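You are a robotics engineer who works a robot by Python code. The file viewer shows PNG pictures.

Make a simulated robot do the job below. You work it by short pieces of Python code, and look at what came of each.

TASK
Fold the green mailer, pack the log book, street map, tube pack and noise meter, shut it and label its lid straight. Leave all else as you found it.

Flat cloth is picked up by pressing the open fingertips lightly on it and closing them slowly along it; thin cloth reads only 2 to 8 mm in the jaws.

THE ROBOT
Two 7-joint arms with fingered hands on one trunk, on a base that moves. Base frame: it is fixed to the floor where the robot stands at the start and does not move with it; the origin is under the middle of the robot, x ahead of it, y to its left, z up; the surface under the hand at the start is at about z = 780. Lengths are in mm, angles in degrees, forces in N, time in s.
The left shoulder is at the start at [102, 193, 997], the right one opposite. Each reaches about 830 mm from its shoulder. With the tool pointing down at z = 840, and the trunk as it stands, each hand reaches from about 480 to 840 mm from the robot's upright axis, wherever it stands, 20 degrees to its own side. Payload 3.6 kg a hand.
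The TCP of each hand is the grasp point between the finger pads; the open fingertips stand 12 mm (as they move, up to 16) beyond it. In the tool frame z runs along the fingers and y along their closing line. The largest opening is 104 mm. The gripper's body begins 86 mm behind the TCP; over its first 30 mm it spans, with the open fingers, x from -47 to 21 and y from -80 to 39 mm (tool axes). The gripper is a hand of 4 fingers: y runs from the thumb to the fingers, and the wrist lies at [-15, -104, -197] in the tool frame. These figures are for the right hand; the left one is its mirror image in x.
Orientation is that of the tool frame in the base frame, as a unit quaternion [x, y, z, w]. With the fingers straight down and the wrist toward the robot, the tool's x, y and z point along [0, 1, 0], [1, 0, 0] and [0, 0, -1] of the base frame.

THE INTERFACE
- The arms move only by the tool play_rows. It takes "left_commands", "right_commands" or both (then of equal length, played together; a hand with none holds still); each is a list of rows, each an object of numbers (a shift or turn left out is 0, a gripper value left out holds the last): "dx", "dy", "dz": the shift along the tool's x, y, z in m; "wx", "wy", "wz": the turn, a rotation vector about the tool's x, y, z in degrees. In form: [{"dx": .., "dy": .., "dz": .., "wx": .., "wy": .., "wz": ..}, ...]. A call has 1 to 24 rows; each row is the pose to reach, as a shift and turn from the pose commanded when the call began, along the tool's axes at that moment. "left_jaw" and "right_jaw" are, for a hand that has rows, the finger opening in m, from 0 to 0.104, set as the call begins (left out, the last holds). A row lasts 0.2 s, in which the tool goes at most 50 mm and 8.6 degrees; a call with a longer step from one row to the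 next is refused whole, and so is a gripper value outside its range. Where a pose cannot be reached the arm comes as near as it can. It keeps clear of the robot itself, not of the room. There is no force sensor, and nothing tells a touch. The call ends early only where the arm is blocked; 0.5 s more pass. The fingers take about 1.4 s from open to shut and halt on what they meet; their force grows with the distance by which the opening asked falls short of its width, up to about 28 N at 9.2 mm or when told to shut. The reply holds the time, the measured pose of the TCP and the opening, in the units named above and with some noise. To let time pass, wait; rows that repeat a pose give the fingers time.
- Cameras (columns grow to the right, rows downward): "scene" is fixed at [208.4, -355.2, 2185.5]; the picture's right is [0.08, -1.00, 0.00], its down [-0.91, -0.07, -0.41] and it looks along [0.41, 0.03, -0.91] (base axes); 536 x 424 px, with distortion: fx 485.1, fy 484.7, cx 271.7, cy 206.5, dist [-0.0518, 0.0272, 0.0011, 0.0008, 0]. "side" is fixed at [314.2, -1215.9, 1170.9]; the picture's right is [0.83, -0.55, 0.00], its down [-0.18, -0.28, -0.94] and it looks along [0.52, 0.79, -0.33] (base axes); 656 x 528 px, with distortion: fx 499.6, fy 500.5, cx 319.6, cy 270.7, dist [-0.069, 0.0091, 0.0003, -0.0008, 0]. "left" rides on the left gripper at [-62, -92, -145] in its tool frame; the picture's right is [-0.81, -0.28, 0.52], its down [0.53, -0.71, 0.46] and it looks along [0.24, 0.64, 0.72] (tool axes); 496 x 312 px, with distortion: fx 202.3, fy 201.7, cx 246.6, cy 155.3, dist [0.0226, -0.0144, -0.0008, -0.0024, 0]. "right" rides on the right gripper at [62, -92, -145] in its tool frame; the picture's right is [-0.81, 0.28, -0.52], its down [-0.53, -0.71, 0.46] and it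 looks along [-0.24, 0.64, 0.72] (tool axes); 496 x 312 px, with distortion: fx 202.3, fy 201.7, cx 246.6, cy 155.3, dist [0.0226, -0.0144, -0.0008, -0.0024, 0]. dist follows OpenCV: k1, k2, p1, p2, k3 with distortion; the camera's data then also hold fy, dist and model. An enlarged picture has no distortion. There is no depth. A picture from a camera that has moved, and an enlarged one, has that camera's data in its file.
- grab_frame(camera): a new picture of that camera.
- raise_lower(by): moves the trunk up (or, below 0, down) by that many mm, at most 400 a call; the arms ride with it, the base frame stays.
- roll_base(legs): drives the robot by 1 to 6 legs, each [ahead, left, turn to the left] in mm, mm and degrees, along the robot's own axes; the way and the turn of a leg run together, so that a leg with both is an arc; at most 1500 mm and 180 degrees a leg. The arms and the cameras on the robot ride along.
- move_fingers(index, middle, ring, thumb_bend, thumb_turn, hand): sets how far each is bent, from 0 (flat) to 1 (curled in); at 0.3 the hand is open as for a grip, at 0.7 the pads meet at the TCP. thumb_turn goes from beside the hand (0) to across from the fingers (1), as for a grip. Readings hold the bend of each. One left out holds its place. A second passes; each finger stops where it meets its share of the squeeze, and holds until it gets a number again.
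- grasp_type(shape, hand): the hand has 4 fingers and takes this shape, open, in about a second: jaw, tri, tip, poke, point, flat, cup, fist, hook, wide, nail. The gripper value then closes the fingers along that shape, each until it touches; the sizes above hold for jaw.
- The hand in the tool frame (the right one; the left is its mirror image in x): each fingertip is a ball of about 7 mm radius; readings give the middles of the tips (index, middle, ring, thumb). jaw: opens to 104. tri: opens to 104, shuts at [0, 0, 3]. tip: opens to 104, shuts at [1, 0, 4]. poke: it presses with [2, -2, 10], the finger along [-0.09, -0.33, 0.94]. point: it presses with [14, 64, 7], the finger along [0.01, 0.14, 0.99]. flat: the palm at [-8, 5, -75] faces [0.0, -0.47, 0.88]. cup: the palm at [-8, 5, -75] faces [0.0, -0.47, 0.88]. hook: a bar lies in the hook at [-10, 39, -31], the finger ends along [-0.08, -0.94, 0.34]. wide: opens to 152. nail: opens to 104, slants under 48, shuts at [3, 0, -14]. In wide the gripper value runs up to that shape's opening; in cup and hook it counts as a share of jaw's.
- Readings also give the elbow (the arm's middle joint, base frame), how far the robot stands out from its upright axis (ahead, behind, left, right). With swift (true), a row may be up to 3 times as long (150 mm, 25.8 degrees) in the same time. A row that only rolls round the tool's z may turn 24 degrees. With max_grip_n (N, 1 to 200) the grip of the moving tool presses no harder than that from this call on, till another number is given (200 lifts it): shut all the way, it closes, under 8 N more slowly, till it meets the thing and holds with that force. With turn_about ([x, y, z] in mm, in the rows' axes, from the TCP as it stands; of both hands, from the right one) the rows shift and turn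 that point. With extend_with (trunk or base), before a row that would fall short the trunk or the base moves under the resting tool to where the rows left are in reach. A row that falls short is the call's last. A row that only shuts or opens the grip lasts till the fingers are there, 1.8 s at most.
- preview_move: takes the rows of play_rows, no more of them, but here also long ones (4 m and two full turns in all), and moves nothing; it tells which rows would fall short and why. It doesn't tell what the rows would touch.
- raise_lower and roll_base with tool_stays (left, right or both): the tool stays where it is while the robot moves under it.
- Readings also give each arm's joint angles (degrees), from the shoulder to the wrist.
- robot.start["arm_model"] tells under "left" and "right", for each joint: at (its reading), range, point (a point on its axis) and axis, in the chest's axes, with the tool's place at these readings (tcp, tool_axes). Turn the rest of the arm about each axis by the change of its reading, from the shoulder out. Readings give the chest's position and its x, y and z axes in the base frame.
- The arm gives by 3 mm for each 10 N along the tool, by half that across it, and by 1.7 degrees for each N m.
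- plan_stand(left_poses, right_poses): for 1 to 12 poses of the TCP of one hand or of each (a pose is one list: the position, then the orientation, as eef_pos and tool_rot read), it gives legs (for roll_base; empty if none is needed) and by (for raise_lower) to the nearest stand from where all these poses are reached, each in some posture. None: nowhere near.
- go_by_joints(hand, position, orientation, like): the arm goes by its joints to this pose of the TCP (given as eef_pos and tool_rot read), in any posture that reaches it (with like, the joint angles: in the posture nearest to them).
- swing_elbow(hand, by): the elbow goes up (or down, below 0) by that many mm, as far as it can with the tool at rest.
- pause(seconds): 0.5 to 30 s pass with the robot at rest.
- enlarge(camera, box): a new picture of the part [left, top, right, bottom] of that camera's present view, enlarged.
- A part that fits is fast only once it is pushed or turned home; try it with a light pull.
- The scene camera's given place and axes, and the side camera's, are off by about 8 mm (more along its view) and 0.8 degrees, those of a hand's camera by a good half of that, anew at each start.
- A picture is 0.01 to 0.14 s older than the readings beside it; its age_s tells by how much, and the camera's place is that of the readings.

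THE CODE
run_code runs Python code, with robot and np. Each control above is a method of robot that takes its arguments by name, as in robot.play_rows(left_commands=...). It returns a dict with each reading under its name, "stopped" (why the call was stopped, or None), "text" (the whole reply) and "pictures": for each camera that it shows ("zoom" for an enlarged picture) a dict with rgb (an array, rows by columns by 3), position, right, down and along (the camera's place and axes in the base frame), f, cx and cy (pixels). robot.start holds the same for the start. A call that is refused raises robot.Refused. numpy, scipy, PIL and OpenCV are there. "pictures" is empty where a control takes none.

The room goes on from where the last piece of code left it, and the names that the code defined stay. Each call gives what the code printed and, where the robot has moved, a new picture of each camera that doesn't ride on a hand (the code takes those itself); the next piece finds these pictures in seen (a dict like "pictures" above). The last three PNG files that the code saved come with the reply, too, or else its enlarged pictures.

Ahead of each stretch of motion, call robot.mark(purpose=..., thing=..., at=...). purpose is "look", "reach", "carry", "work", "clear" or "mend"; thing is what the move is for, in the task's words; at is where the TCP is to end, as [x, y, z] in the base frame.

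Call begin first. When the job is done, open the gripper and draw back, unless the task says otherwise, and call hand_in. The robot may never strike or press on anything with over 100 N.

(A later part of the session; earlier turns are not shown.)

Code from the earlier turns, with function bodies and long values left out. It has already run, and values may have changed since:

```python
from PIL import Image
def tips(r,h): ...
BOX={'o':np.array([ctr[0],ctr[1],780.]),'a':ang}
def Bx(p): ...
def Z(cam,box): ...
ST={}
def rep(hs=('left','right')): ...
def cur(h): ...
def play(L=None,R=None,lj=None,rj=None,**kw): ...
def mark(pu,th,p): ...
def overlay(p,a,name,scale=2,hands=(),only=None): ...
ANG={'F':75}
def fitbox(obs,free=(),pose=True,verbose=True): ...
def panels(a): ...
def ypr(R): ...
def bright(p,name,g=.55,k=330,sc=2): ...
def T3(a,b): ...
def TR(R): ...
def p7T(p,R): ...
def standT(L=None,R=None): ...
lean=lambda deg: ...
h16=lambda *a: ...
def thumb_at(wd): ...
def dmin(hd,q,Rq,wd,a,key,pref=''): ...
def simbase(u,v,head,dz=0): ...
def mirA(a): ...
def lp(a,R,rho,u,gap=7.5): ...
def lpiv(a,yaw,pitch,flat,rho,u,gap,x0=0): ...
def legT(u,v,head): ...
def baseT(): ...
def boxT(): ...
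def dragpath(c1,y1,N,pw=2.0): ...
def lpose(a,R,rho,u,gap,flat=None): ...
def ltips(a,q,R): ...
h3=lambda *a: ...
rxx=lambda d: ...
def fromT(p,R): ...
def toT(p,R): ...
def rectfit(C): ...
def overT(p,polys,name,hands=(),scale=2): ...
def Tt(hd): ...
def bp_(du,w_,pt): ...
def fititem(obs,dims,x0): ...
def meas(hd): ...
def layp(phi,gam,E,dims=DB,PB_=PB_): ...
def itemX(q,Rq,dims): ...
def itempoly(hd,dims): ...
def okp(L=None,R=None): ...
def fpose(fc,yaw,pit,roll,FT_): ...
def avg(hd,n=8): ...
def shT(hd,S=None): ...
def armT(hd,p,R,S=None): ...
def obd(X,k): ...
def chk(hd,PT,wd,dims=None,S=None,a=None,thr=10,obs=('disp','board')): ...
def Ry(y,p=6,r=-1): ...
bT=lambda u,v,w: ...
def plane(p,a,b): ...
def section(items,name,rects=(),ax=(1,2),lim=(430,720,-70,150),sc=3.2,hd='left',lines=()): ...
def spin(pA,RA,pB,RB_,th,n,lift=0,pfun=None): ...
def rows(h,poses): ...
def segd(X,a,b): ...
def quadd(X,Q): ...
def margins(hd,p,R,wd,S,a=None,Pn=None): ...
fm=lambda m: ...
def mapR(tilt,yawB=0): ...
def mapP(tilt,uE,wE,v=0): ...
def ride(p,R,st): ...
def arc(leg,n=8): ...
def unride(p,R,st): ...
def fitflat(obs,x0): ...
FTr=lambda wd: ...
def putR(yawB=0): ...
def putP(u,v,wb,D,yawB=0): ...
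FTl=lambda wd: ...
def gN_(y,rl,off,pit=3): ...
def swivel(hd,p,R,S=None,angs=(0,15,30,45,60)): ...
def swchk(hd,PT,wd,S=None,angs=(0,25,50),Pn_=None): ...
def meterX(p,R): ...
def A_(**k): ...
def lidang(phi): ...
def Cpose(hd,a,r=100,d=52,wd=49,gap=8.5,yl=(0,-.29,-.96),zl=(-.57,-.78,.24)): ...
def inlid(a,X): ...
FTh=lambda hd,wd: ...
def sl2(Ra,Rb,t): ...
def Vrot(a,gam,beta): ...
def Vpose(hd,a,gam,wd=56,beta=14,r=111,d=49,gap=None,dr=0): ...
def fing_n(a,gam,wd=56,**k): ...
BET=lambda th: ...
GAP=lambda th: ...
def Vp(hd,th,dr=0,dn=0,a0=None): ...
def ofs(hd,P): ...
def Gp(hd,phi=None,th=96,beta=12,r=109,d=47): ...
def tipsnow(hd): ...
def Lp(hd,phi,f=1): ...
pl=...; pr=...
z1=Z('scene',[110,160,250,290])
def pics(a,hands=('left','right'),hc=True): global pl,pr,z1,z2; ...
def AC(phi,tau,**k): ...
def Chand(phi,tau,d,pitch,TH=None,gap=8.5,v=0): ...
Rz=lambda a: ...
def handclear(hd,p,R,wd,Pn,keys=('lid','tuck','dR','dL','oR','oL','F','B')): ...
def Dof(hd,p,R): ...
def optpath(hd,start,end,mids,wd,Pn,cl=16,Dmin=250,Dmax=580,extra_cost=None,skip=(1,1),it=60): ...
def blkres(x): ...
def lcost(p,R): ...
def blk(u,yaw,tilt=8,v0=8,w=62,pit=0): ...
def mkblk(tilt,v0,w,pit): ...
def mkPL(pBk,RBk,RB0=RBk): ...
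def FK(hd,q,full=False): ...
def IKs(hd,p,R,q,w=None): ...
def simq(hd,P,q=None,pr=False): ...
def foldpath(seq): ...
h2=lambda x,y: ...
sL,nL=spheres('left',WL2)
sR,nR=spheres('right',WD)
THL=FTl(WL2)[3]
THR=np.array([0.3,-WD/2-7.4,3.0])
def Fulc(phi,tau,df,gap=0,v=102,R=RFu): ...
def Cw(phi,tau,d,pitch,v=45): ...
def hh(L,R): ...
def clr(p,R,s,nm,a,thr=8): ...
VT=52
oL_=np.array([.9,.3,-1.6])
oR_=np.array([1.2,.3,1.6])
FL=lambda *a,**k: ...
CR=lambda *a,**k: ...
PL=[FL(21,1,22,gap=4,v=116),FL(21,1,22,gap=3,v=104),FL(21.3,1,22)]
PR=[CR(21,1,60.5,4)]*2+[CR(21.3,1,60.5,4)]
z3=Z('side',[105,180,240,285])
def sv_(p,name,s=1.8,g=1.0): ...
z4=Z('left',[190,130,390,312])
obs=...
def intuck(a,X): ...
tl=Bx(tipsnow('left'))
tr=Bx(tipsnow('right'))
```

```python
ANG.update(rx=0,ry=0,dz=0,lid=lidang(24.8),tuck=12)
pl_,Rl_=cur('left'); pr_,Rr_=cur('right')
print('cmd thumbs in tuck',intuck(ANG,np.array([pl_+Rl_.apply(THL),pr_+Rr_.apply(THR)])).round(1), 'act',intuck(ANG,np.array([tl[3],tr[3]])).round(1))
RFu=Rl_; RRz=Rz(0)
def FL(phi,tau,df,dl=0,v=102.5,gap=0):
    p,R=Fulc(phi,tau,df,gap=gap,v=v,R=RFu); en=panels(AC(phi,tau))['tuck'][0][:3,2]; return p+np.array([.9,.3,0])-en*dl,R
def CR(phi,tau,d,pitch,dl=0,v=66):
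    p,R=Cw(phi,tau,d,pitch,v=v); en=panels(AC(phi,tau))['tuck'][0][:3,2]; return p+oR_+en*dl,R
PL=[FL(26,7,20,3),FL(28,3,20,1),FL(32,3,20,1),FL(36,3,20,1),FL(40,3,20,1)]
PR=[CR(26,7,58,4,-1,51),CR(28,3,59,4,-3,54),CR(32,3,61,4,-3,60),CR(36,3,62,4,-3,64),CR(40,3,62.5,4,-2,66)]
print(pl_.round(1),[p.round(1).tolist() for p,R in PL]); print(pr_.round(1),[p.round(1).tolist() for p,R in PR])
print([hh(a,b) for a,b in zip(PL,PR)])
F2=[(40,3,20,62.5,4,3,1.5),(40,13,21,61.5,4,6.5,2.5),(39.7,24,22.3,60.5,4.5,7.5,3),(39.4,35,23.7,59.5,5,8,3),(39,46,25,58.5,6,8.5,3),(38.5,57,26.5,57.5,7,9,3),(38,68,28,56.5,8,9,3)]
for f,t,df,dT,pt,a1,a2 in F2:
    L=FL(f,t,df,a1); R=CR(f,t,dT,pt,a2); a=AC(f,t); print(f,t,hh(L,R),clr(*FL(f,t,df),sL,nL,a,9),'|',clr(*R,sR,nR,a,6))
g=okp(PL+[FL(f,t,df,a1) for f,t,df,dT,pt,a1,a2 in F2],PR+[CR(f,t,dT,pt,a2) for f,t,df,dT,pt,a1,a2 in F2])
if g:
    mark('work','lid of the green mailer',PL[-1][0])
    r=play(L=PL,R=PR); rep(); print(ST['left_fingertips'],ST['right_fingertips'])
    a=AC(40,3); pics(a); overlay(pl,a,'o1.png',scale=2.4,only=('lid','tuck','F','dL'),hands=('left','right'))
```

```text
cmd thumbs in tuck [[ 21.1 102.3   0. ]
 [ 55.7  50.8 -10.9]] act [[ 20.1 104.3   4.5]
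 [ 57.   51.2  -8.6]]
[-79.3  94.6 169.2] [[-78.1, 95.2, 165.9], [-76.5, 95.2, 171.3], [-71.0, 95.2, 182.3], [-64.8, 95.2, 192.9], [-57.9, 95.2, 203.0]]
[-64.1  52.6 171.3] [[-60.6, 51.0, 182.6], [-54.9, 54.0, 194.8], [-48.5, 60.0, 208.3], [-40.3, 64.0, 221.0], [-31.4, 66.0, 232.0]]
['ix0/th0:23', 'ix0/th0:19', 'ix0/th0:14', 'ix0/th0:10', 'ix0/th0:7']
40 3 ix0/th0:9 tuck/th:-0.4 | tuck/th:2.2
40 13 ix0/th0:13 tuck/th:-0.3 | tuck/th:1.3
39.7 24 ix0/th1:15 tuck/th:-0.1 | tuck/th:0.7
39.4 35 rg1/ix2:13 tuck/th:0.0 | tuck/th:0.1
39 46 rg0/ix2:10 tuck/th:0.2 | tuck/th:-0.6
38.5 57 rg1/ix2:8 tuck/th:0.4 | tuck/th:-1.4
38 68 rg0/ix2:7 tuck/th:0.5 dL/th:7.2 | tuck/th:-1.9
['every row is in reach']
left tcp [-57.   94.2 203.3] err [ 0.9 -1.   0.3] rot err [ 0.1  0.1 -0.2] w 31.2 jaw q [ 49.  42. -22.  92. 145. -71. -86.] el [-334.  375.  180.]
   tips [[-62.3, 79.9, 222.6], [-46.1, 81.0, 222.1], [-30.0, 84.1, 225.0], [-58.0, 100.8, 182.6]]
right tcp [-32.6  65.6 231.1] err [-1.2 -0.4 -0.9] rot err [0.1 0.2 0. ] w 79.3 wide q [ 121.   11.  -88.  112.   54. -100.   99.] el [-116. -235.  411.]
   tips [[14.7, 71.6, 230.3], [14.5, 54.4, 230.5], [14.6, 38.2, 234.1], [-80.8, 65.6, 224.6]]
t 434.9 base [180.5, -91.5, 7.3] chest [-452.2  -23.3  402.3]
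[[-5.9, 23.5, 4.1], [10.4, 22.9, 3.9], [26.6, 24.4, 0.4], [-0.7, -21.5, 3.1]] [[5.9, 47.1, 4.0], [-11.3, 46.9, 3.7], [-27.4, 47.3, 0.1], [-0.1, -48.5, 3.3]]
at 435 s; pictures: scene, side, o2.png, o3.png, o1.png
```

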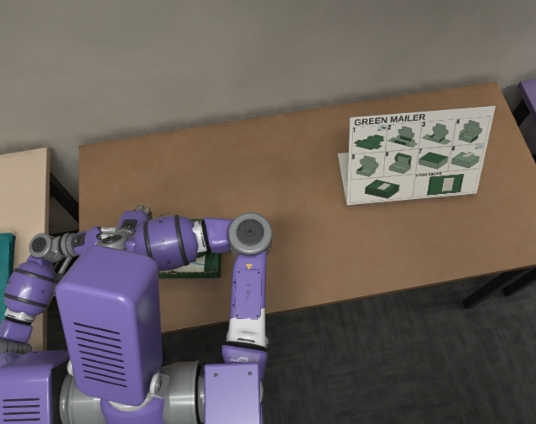

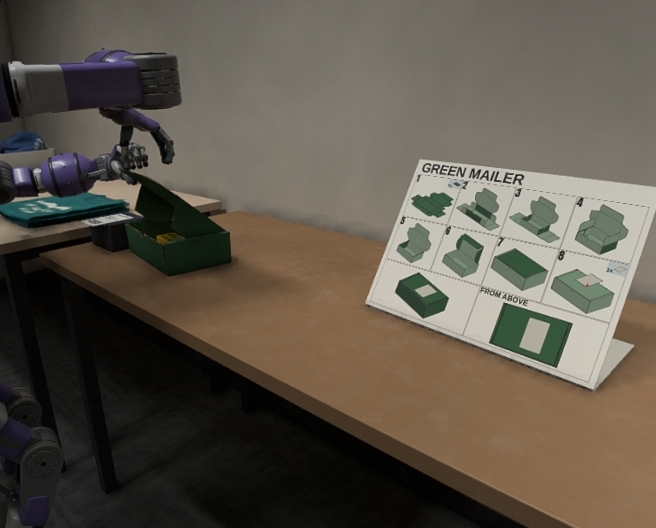

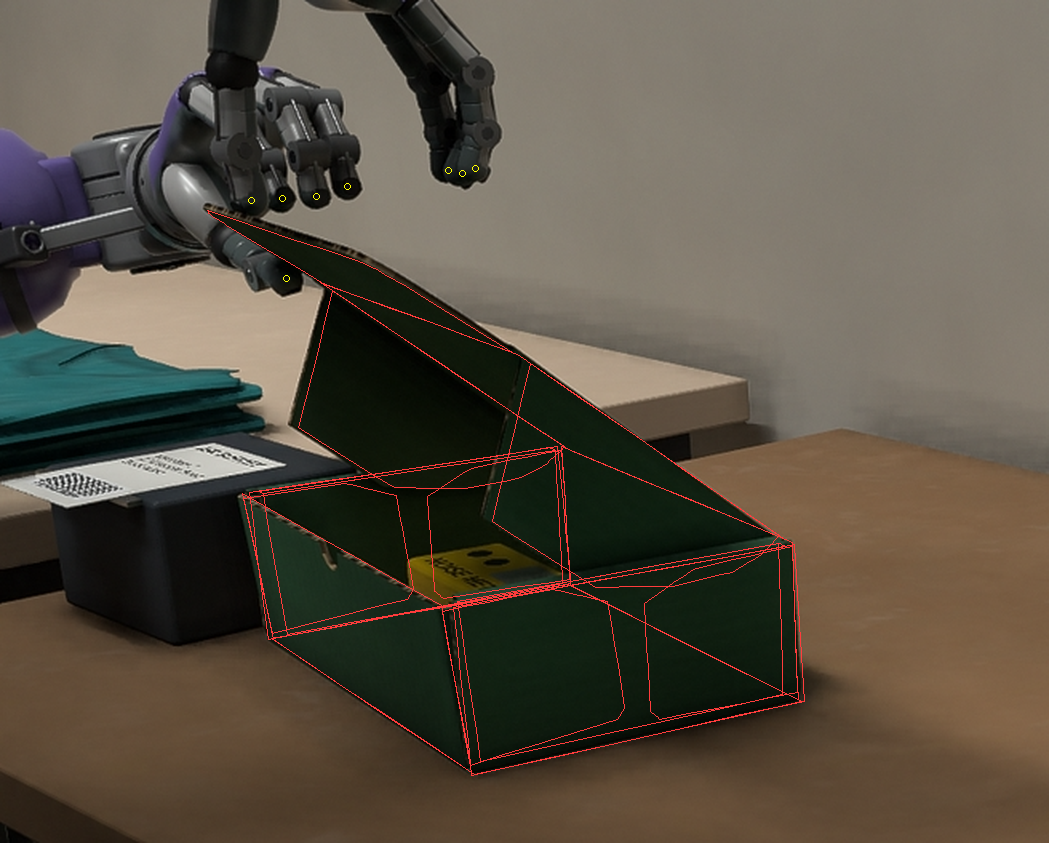

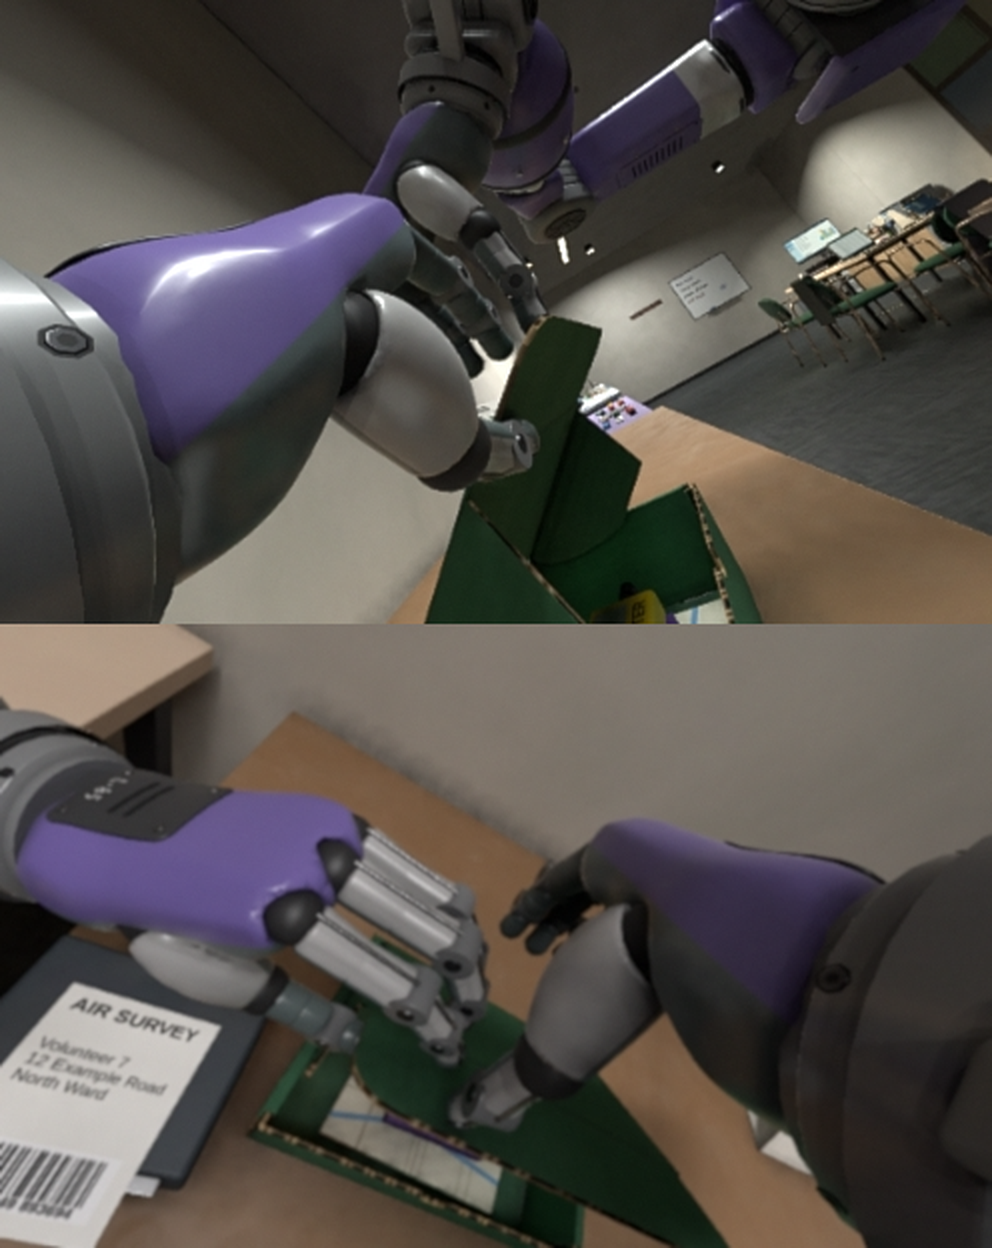

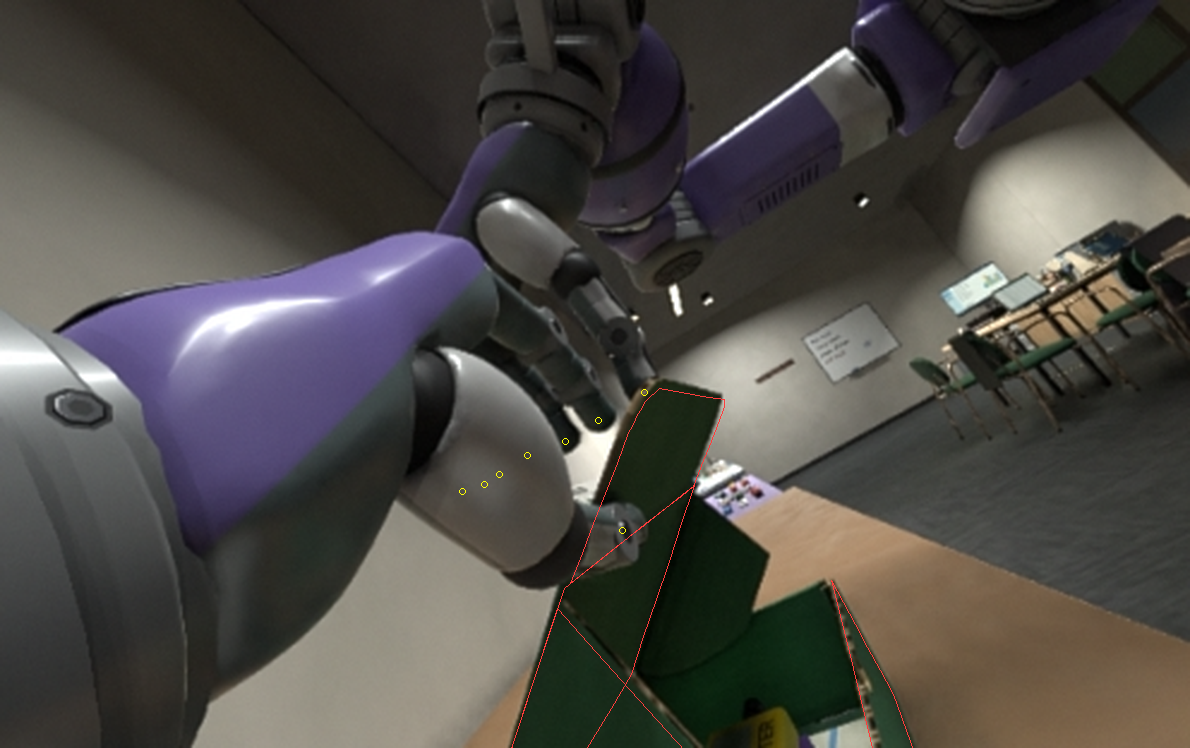

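```python
ANG.update(lid=lidang(40.2),tuck=3)
PL=[FL(f,t,df,a1) for f,t,df,dT,pt,a1,a2 in F2[:5]]; PR=[CR(f,t,dT,pt,a2) for f,t,df,dT,pt,a1,a2 in F2[:5]]
print([p.round(1).tolist() for p,R in PL]); print([p.round(1).tolist() for p,R in PR])
mark('work','tuck of the green mailer lid',PR[-1][0])
r=play(L=PL,R=PR); rep(); print(ST['left_fingertips'],ST['right_fingertips'])
a=AC(39,46); pics(a); overlay(pl,a,'o1.png',scale=2.4,only=('lid','tuck','F','dL'),hands=('left','right'))
```

```text
[[-56.7, 95.2, 204.6], [-56.8, 95.2, 204.2], [-59.0, 95.2, 200.5], [-60.8, 95.2, 195.9], [-62.0, 95.2, 190.6]]
[[-33.5, 66.0, 229.2], [-40.2, 66.0, 219.4], [-45.8, 66.0, 207.8], [-49.0, 66.0, 195.5], [-49.9, 66.0, 183.2]]
left tcp [-61.8  91.2 187.2] err [ 0.2 -4.  -3.4] rot err [-0.2  0.2 -0. ] w 32.4 jaw q [ 47.  40. -20.  91. 143. -73. -86.] el [-342.  367.  167.]
   tips [[-67.0, 77.0, 206.6], [-50.8, 78.2, 206.1], [-34.7, 81.4, 208.9], [-61.5, 100.4, 162.0]]
right tcp [-49.   66.6 186.7] err [0.9 0.6 3.5] rot err [0.4 0.5 0.1] w 79.4 wide q [ 116.   10.  -92.  116.   46. -100.  104.] el [-114. -230.  382.]
   tips [[-1.7, 72.6, 187.3], [-1.9, 55.4, 187.5], [-1.8, 39.2, 191.0], [-100.2, 67.8, 177.8]]
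t 436.6 base [180.5, -91.5, 7.3] chest [-452.   -23.2  401.8]
[[-5.9, 23.5, 4.1], [10.4, 22.9, 3.9], [26.6, 24.4, 0.4], [0.8, -26.7, 2.7]] [[5.9, 47.1, 4.0], [-11.3, 46.9, 3.7], [-27.4, 47.3, 0.1], [1.3, -51.8, 3.9]]
at 437 s; pictures: scene, side, o2.png, o3.png, o1.png
```

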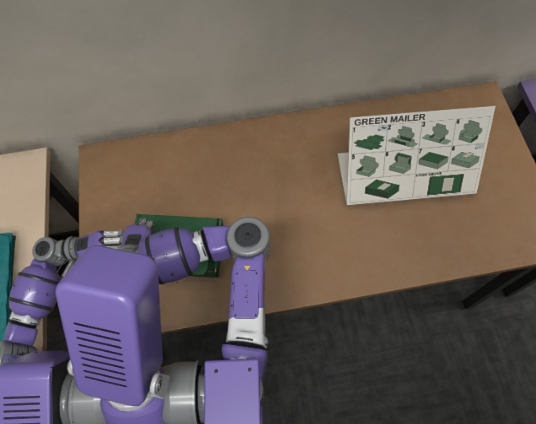

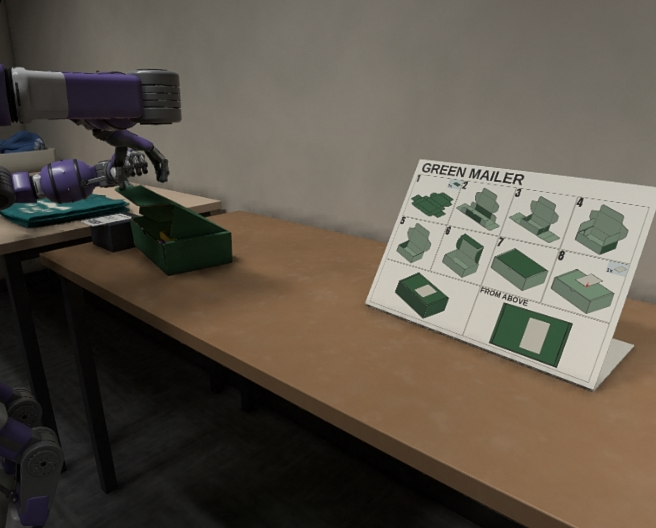

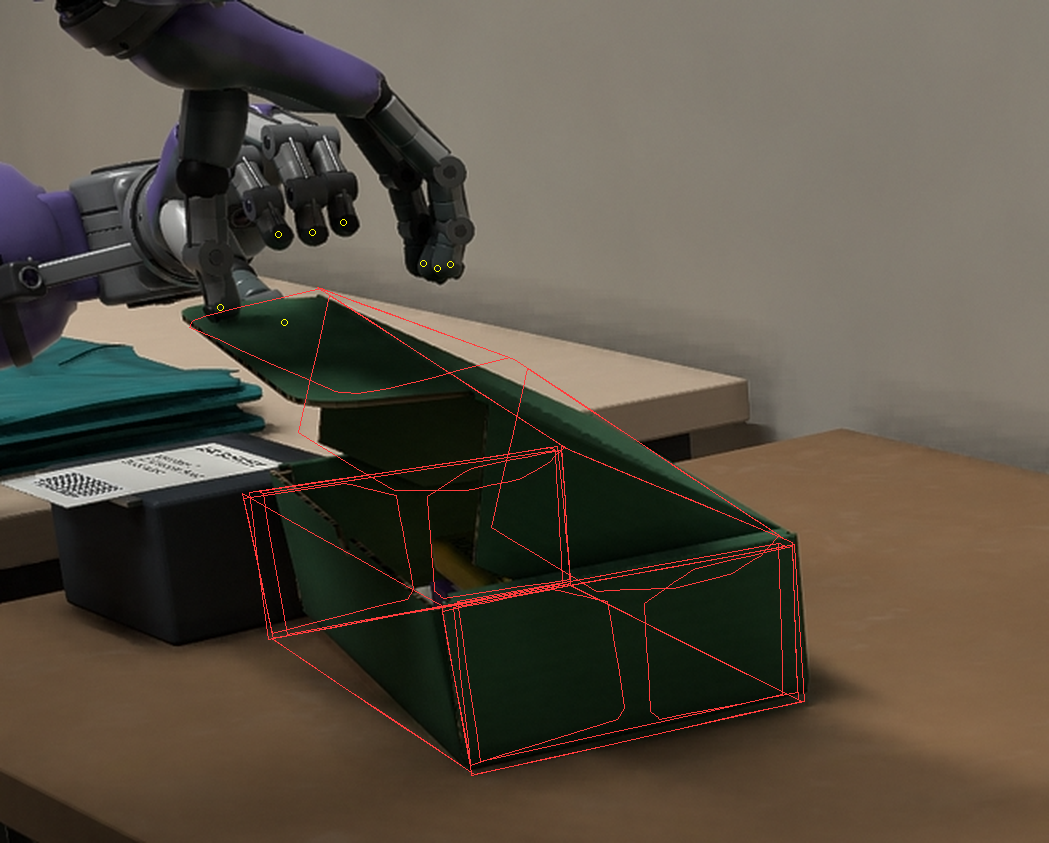

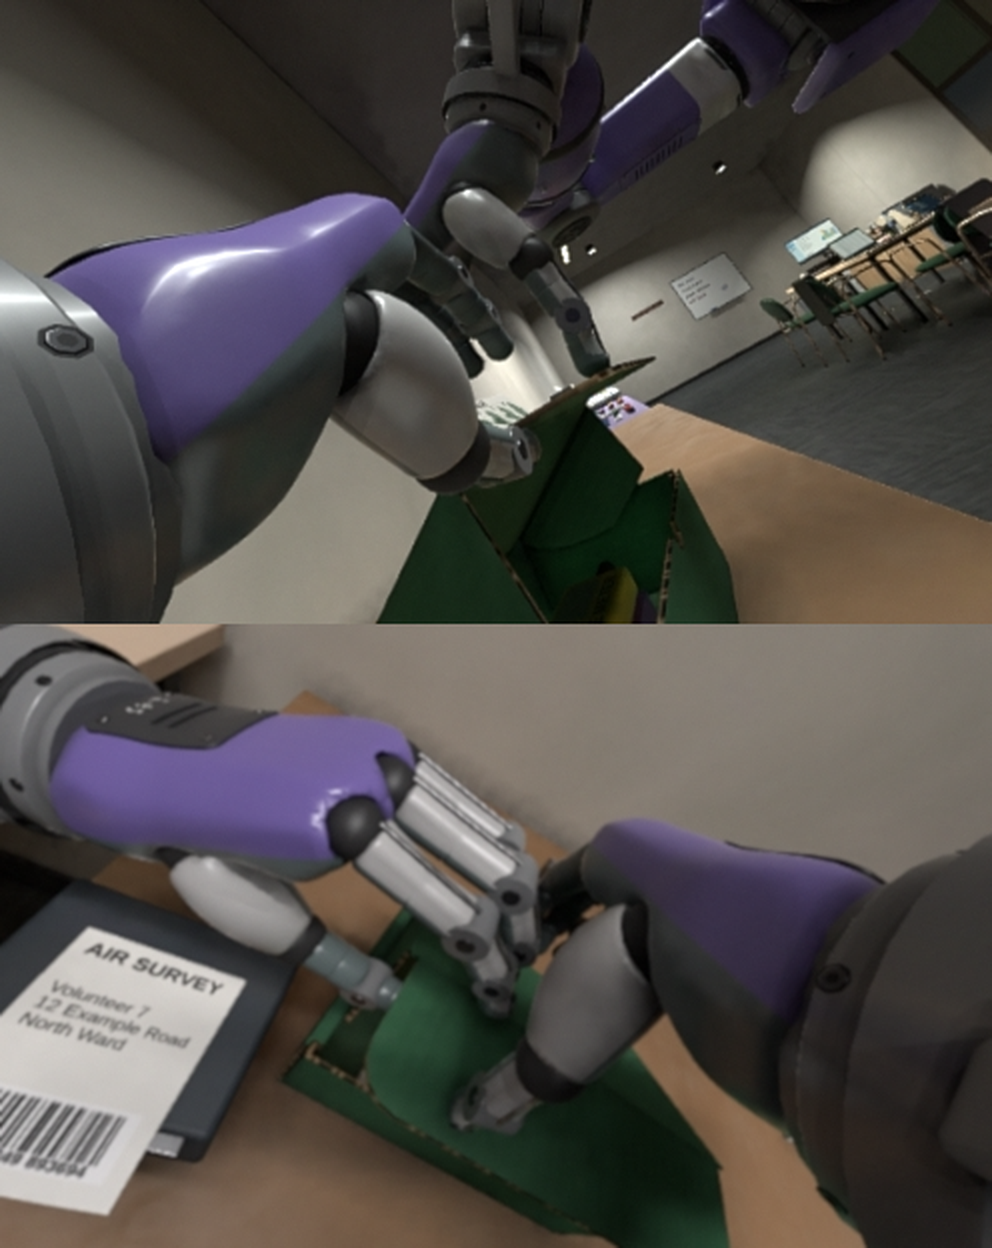

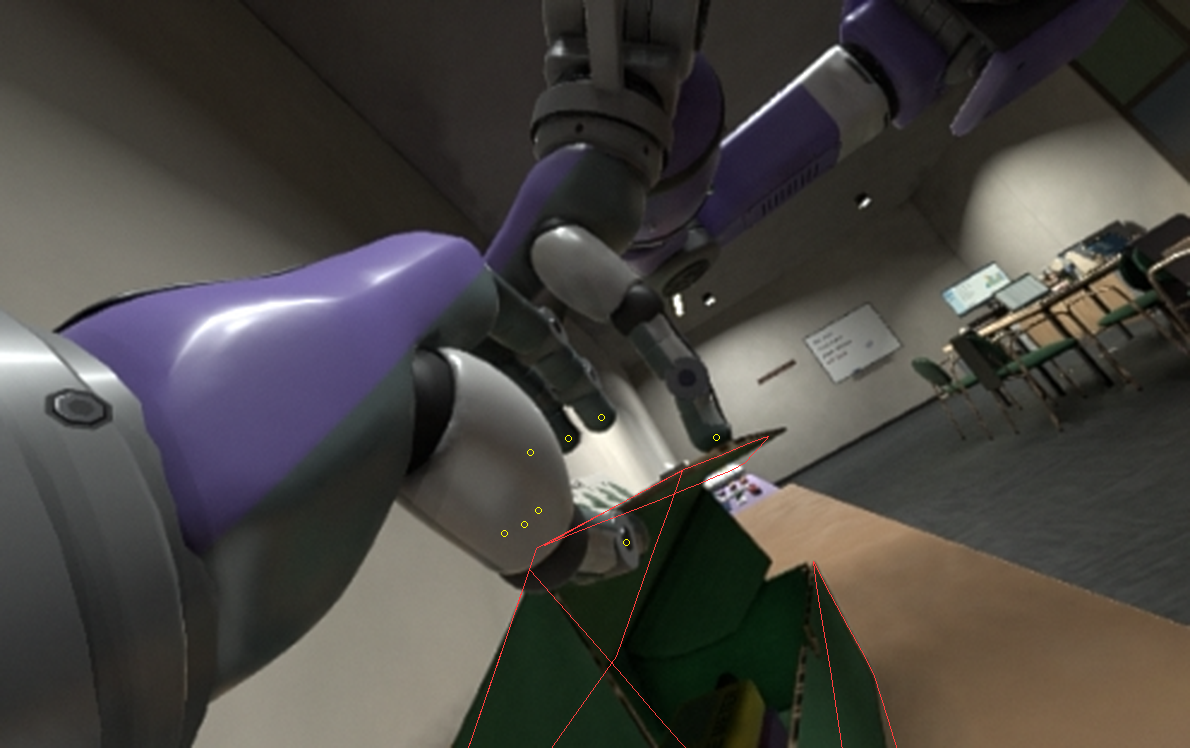

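```python
z3=Z('side',[105,170,240,285]); sv_(z3,'o1.png',2,.6); sv_(z1,'o2.png',2,.7); z4=Z('left',[190,130,390,312]); sv_(z4,'o3.png',2.4,.6)
for hd in('left','right'):
    print(hd,np.mean([Bx(tipsnow(hd))[3] for _ in range(3)],axis=0))
```

```text
left [-61.8 103.6 167. ]
right [-98.5  64.9 174. ]
at 437 s; pictures: scene, side, o1.png, o2.png, o3.png
```

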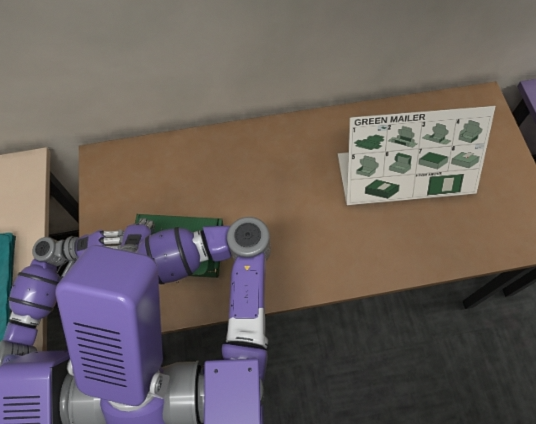

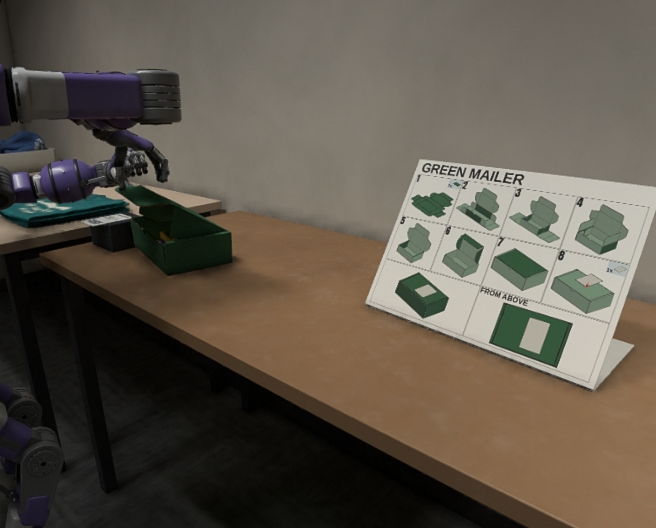

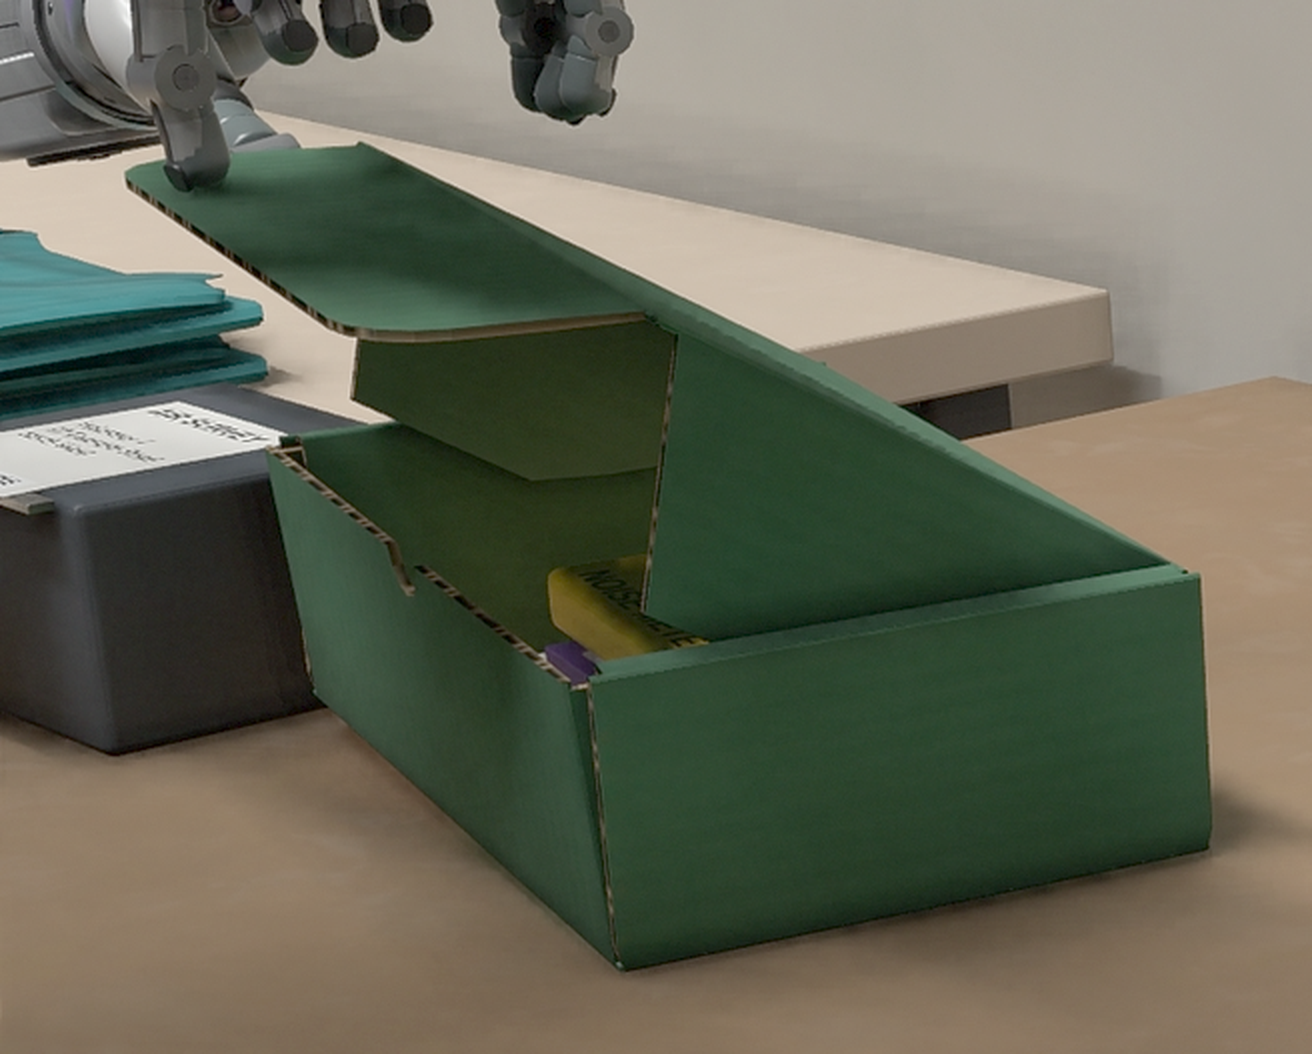

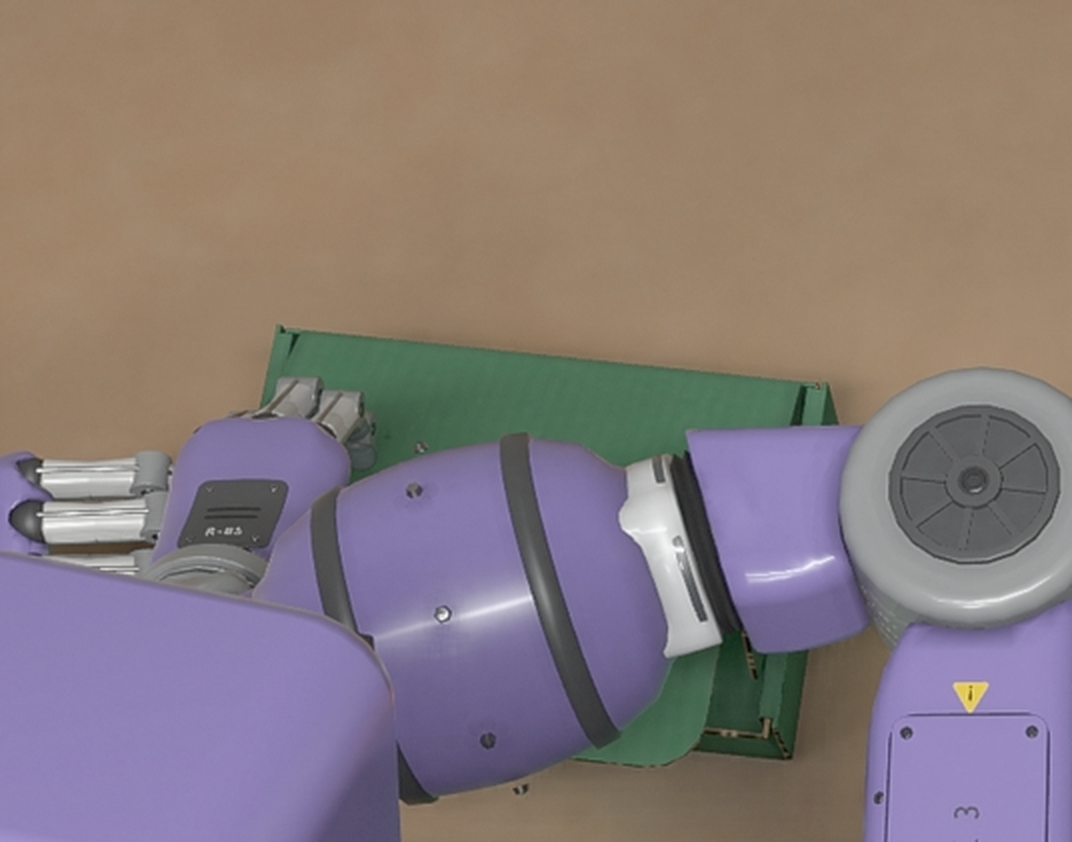

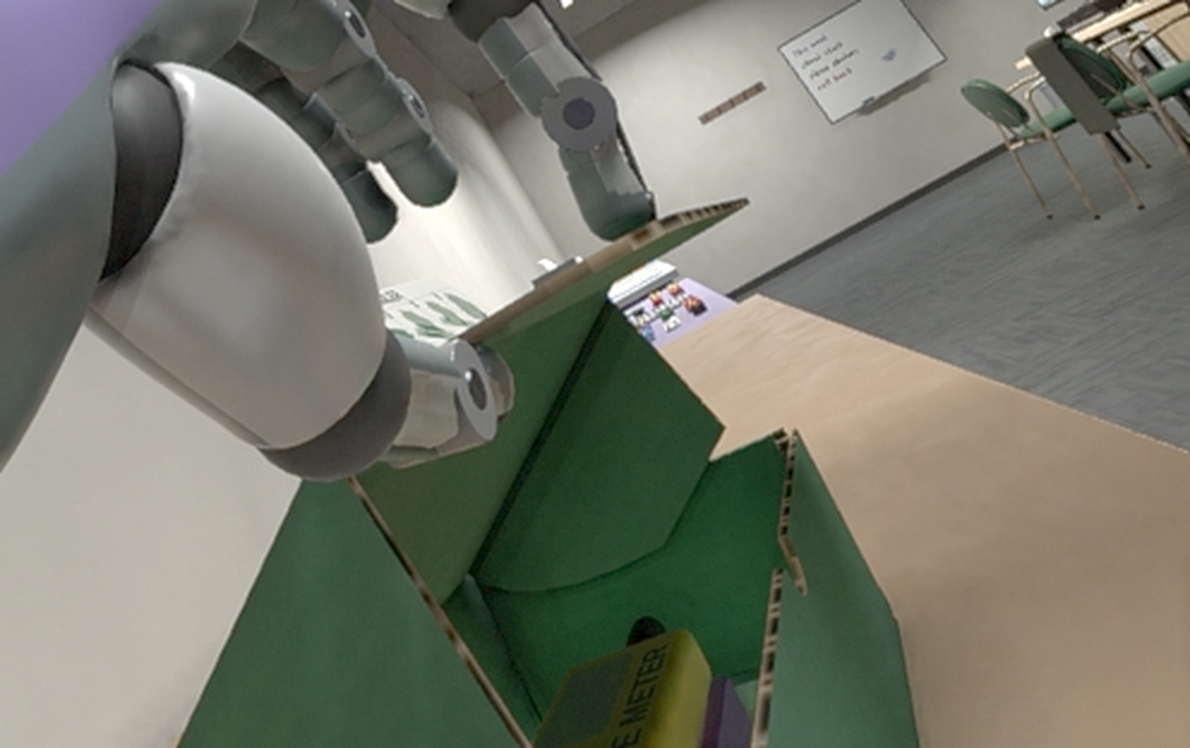

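```python
B_prev=dict(BOX); A_prev=dict(ANG)
obs=[(z3,h2(622,970),'oR',-80.5,-126.5,-1.5),(z3,h2(1210,848),'oR',80.5,-126.5,-1.5),(z3,h2(1200,574),'oR',80.5,-201.5,-1.5),(z3,h2(590,682),'oR',-80.5,-201.5,-1.5),
(z3,h2(268,451),'F',-155,123.3,-1.5),(z3,h2(314,694),'F',-79,123.3,-1.5),(z3,h2(655,319),'lid',309,-115,0),(z3,h2(360,143),'lid',309,115,-1.5),(z3,h2(127,180),'tuck',378,93,-1.5),(z3,h2(335,327),'tuck',378,-93,0),
(z1,h2(277,326),'oL',80.5,201.5,-1.5),(z1,h2(829,384),'oR',80.5,-201.5,-1.5),(z1,h2(792,757),'oR',-80.5,-126.5,-1.5),(z1,h2(650,766),'tuck',378,-93,-1.5),(z3,h2(353,399),'dL',281,180,0)]
ANG.update(lid=lidang(34),tuck=30)
fitbox(obs,free=('lid','tuck','rx','ry','dz')); print('phi',180-ANG['B']-ANG['lid'],'tau',ANG['tuck'])
tl=Bx(tips(ST,'left')); tr=Bx(tips(ST,'right')); print(tl[3],tr[3],intuck(ANG,np.array([tl[3],tr[3]])).round(1))
overlay(z3,ANG,'o1.png',scale=2,hands=('left','right'),only=('lid','tuck','F','oR','dR','dL')); overlay(z4,ANG,'o2.png',scale=2.4,hands=('left','right'),only=('lid','tuck','F','dR','dL'))
```

```text
box in table frame [140.3 217.2   0. ] yaw -14.13 {'F': 85.9, 'tilt': 0.0, 'B': 88.4, 'lid': 60.1, 'oL': 90.0, 'eBL': 90.0, 'rx': 2.1, 'ry': -1.5, 'dz': 8.4, 'eBR': 90.0, 'oR': 90.0, 'eFR': 92.0, 'eFL': 90.0, 'iR': 180.0, 'sR': 90.0, 'iL': 180.0, 'sL': 90.0, 'dR': 89.0, 'dL': 89.0, 'tuck': 29.1} res mm [-2.2  0.5  1.4 -2.  -1.  -1.3 -3.2  0.3  1.2 -2.4  4.7  0.1 -2.9  1.   3.3  0.5 -0.1  0.  -3.5  1.6 -5.1  6.7 -3.5 -1.4  1.1  3.7  7.9 -6.7  3.7  0.1]
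phi 31.481324852549974 tau 29.14109699611593
[-77.3  96.  162. ] [-113.2   60.5  177.8] [[ 22.4 101.7   6.9]
 [ 58.6  66.8  -9.7]]
at 437 s; pictures: o1.png, o2.png
```

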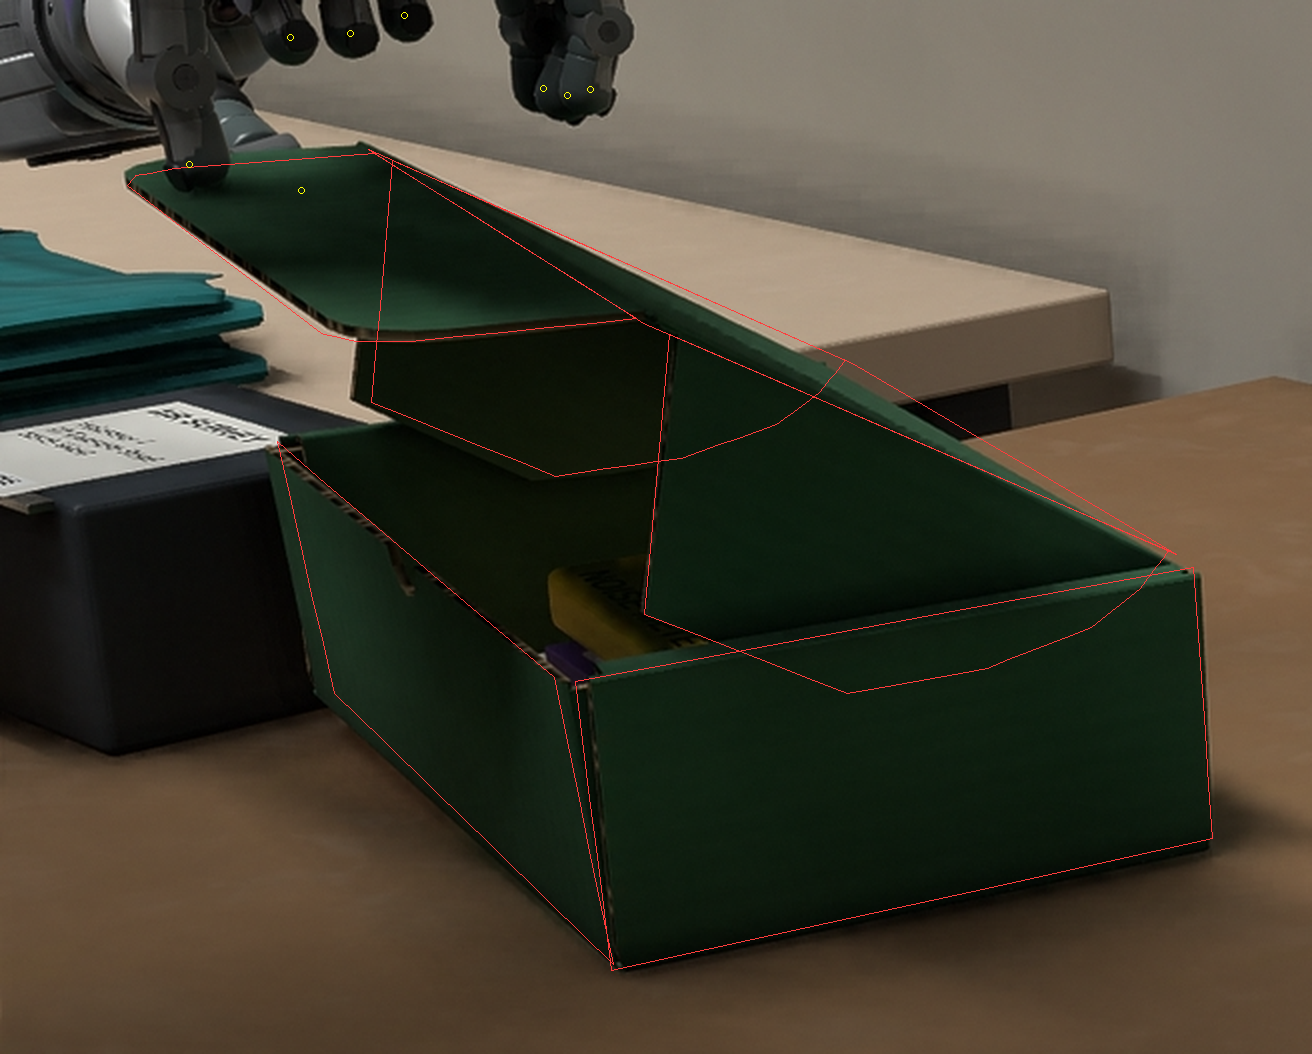

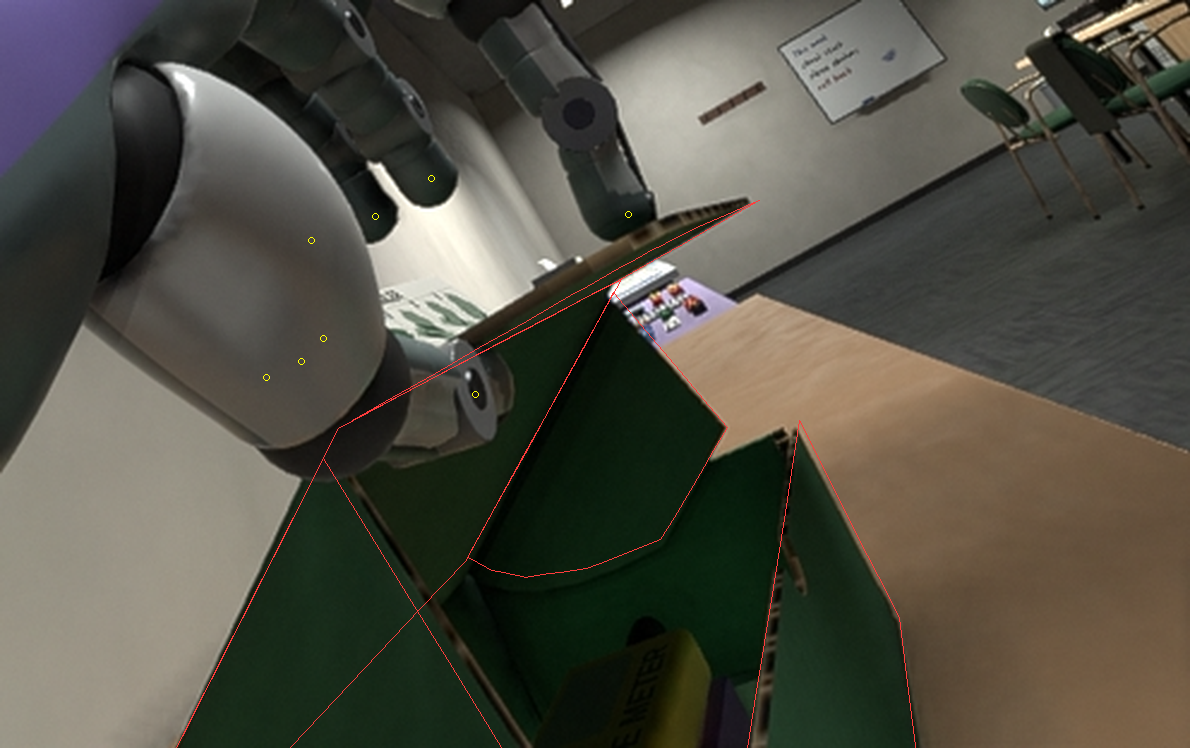

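```python
z1b=Z('scene',[110,160,250,290]); z3b=Z('side',[105,170,240,285]); sv_(z1b,'o1.png',2,.7); sv_(z3b,'o2.png',2,.6)
print(np.abs(z1b['rgb'].astype(float)-z1['rgb']).mean(),np.abs(z3b['rgb'].astype(float)-z3['rgb']).mean())
zr=Z('right',[110,130,400,312]); sv_(zr,'o3.png',2.4,.7)
```

```text
1.6161059311518418 0.7990629965597569
at 437 s; pictures: o1.png, o2.png, o3.png
```

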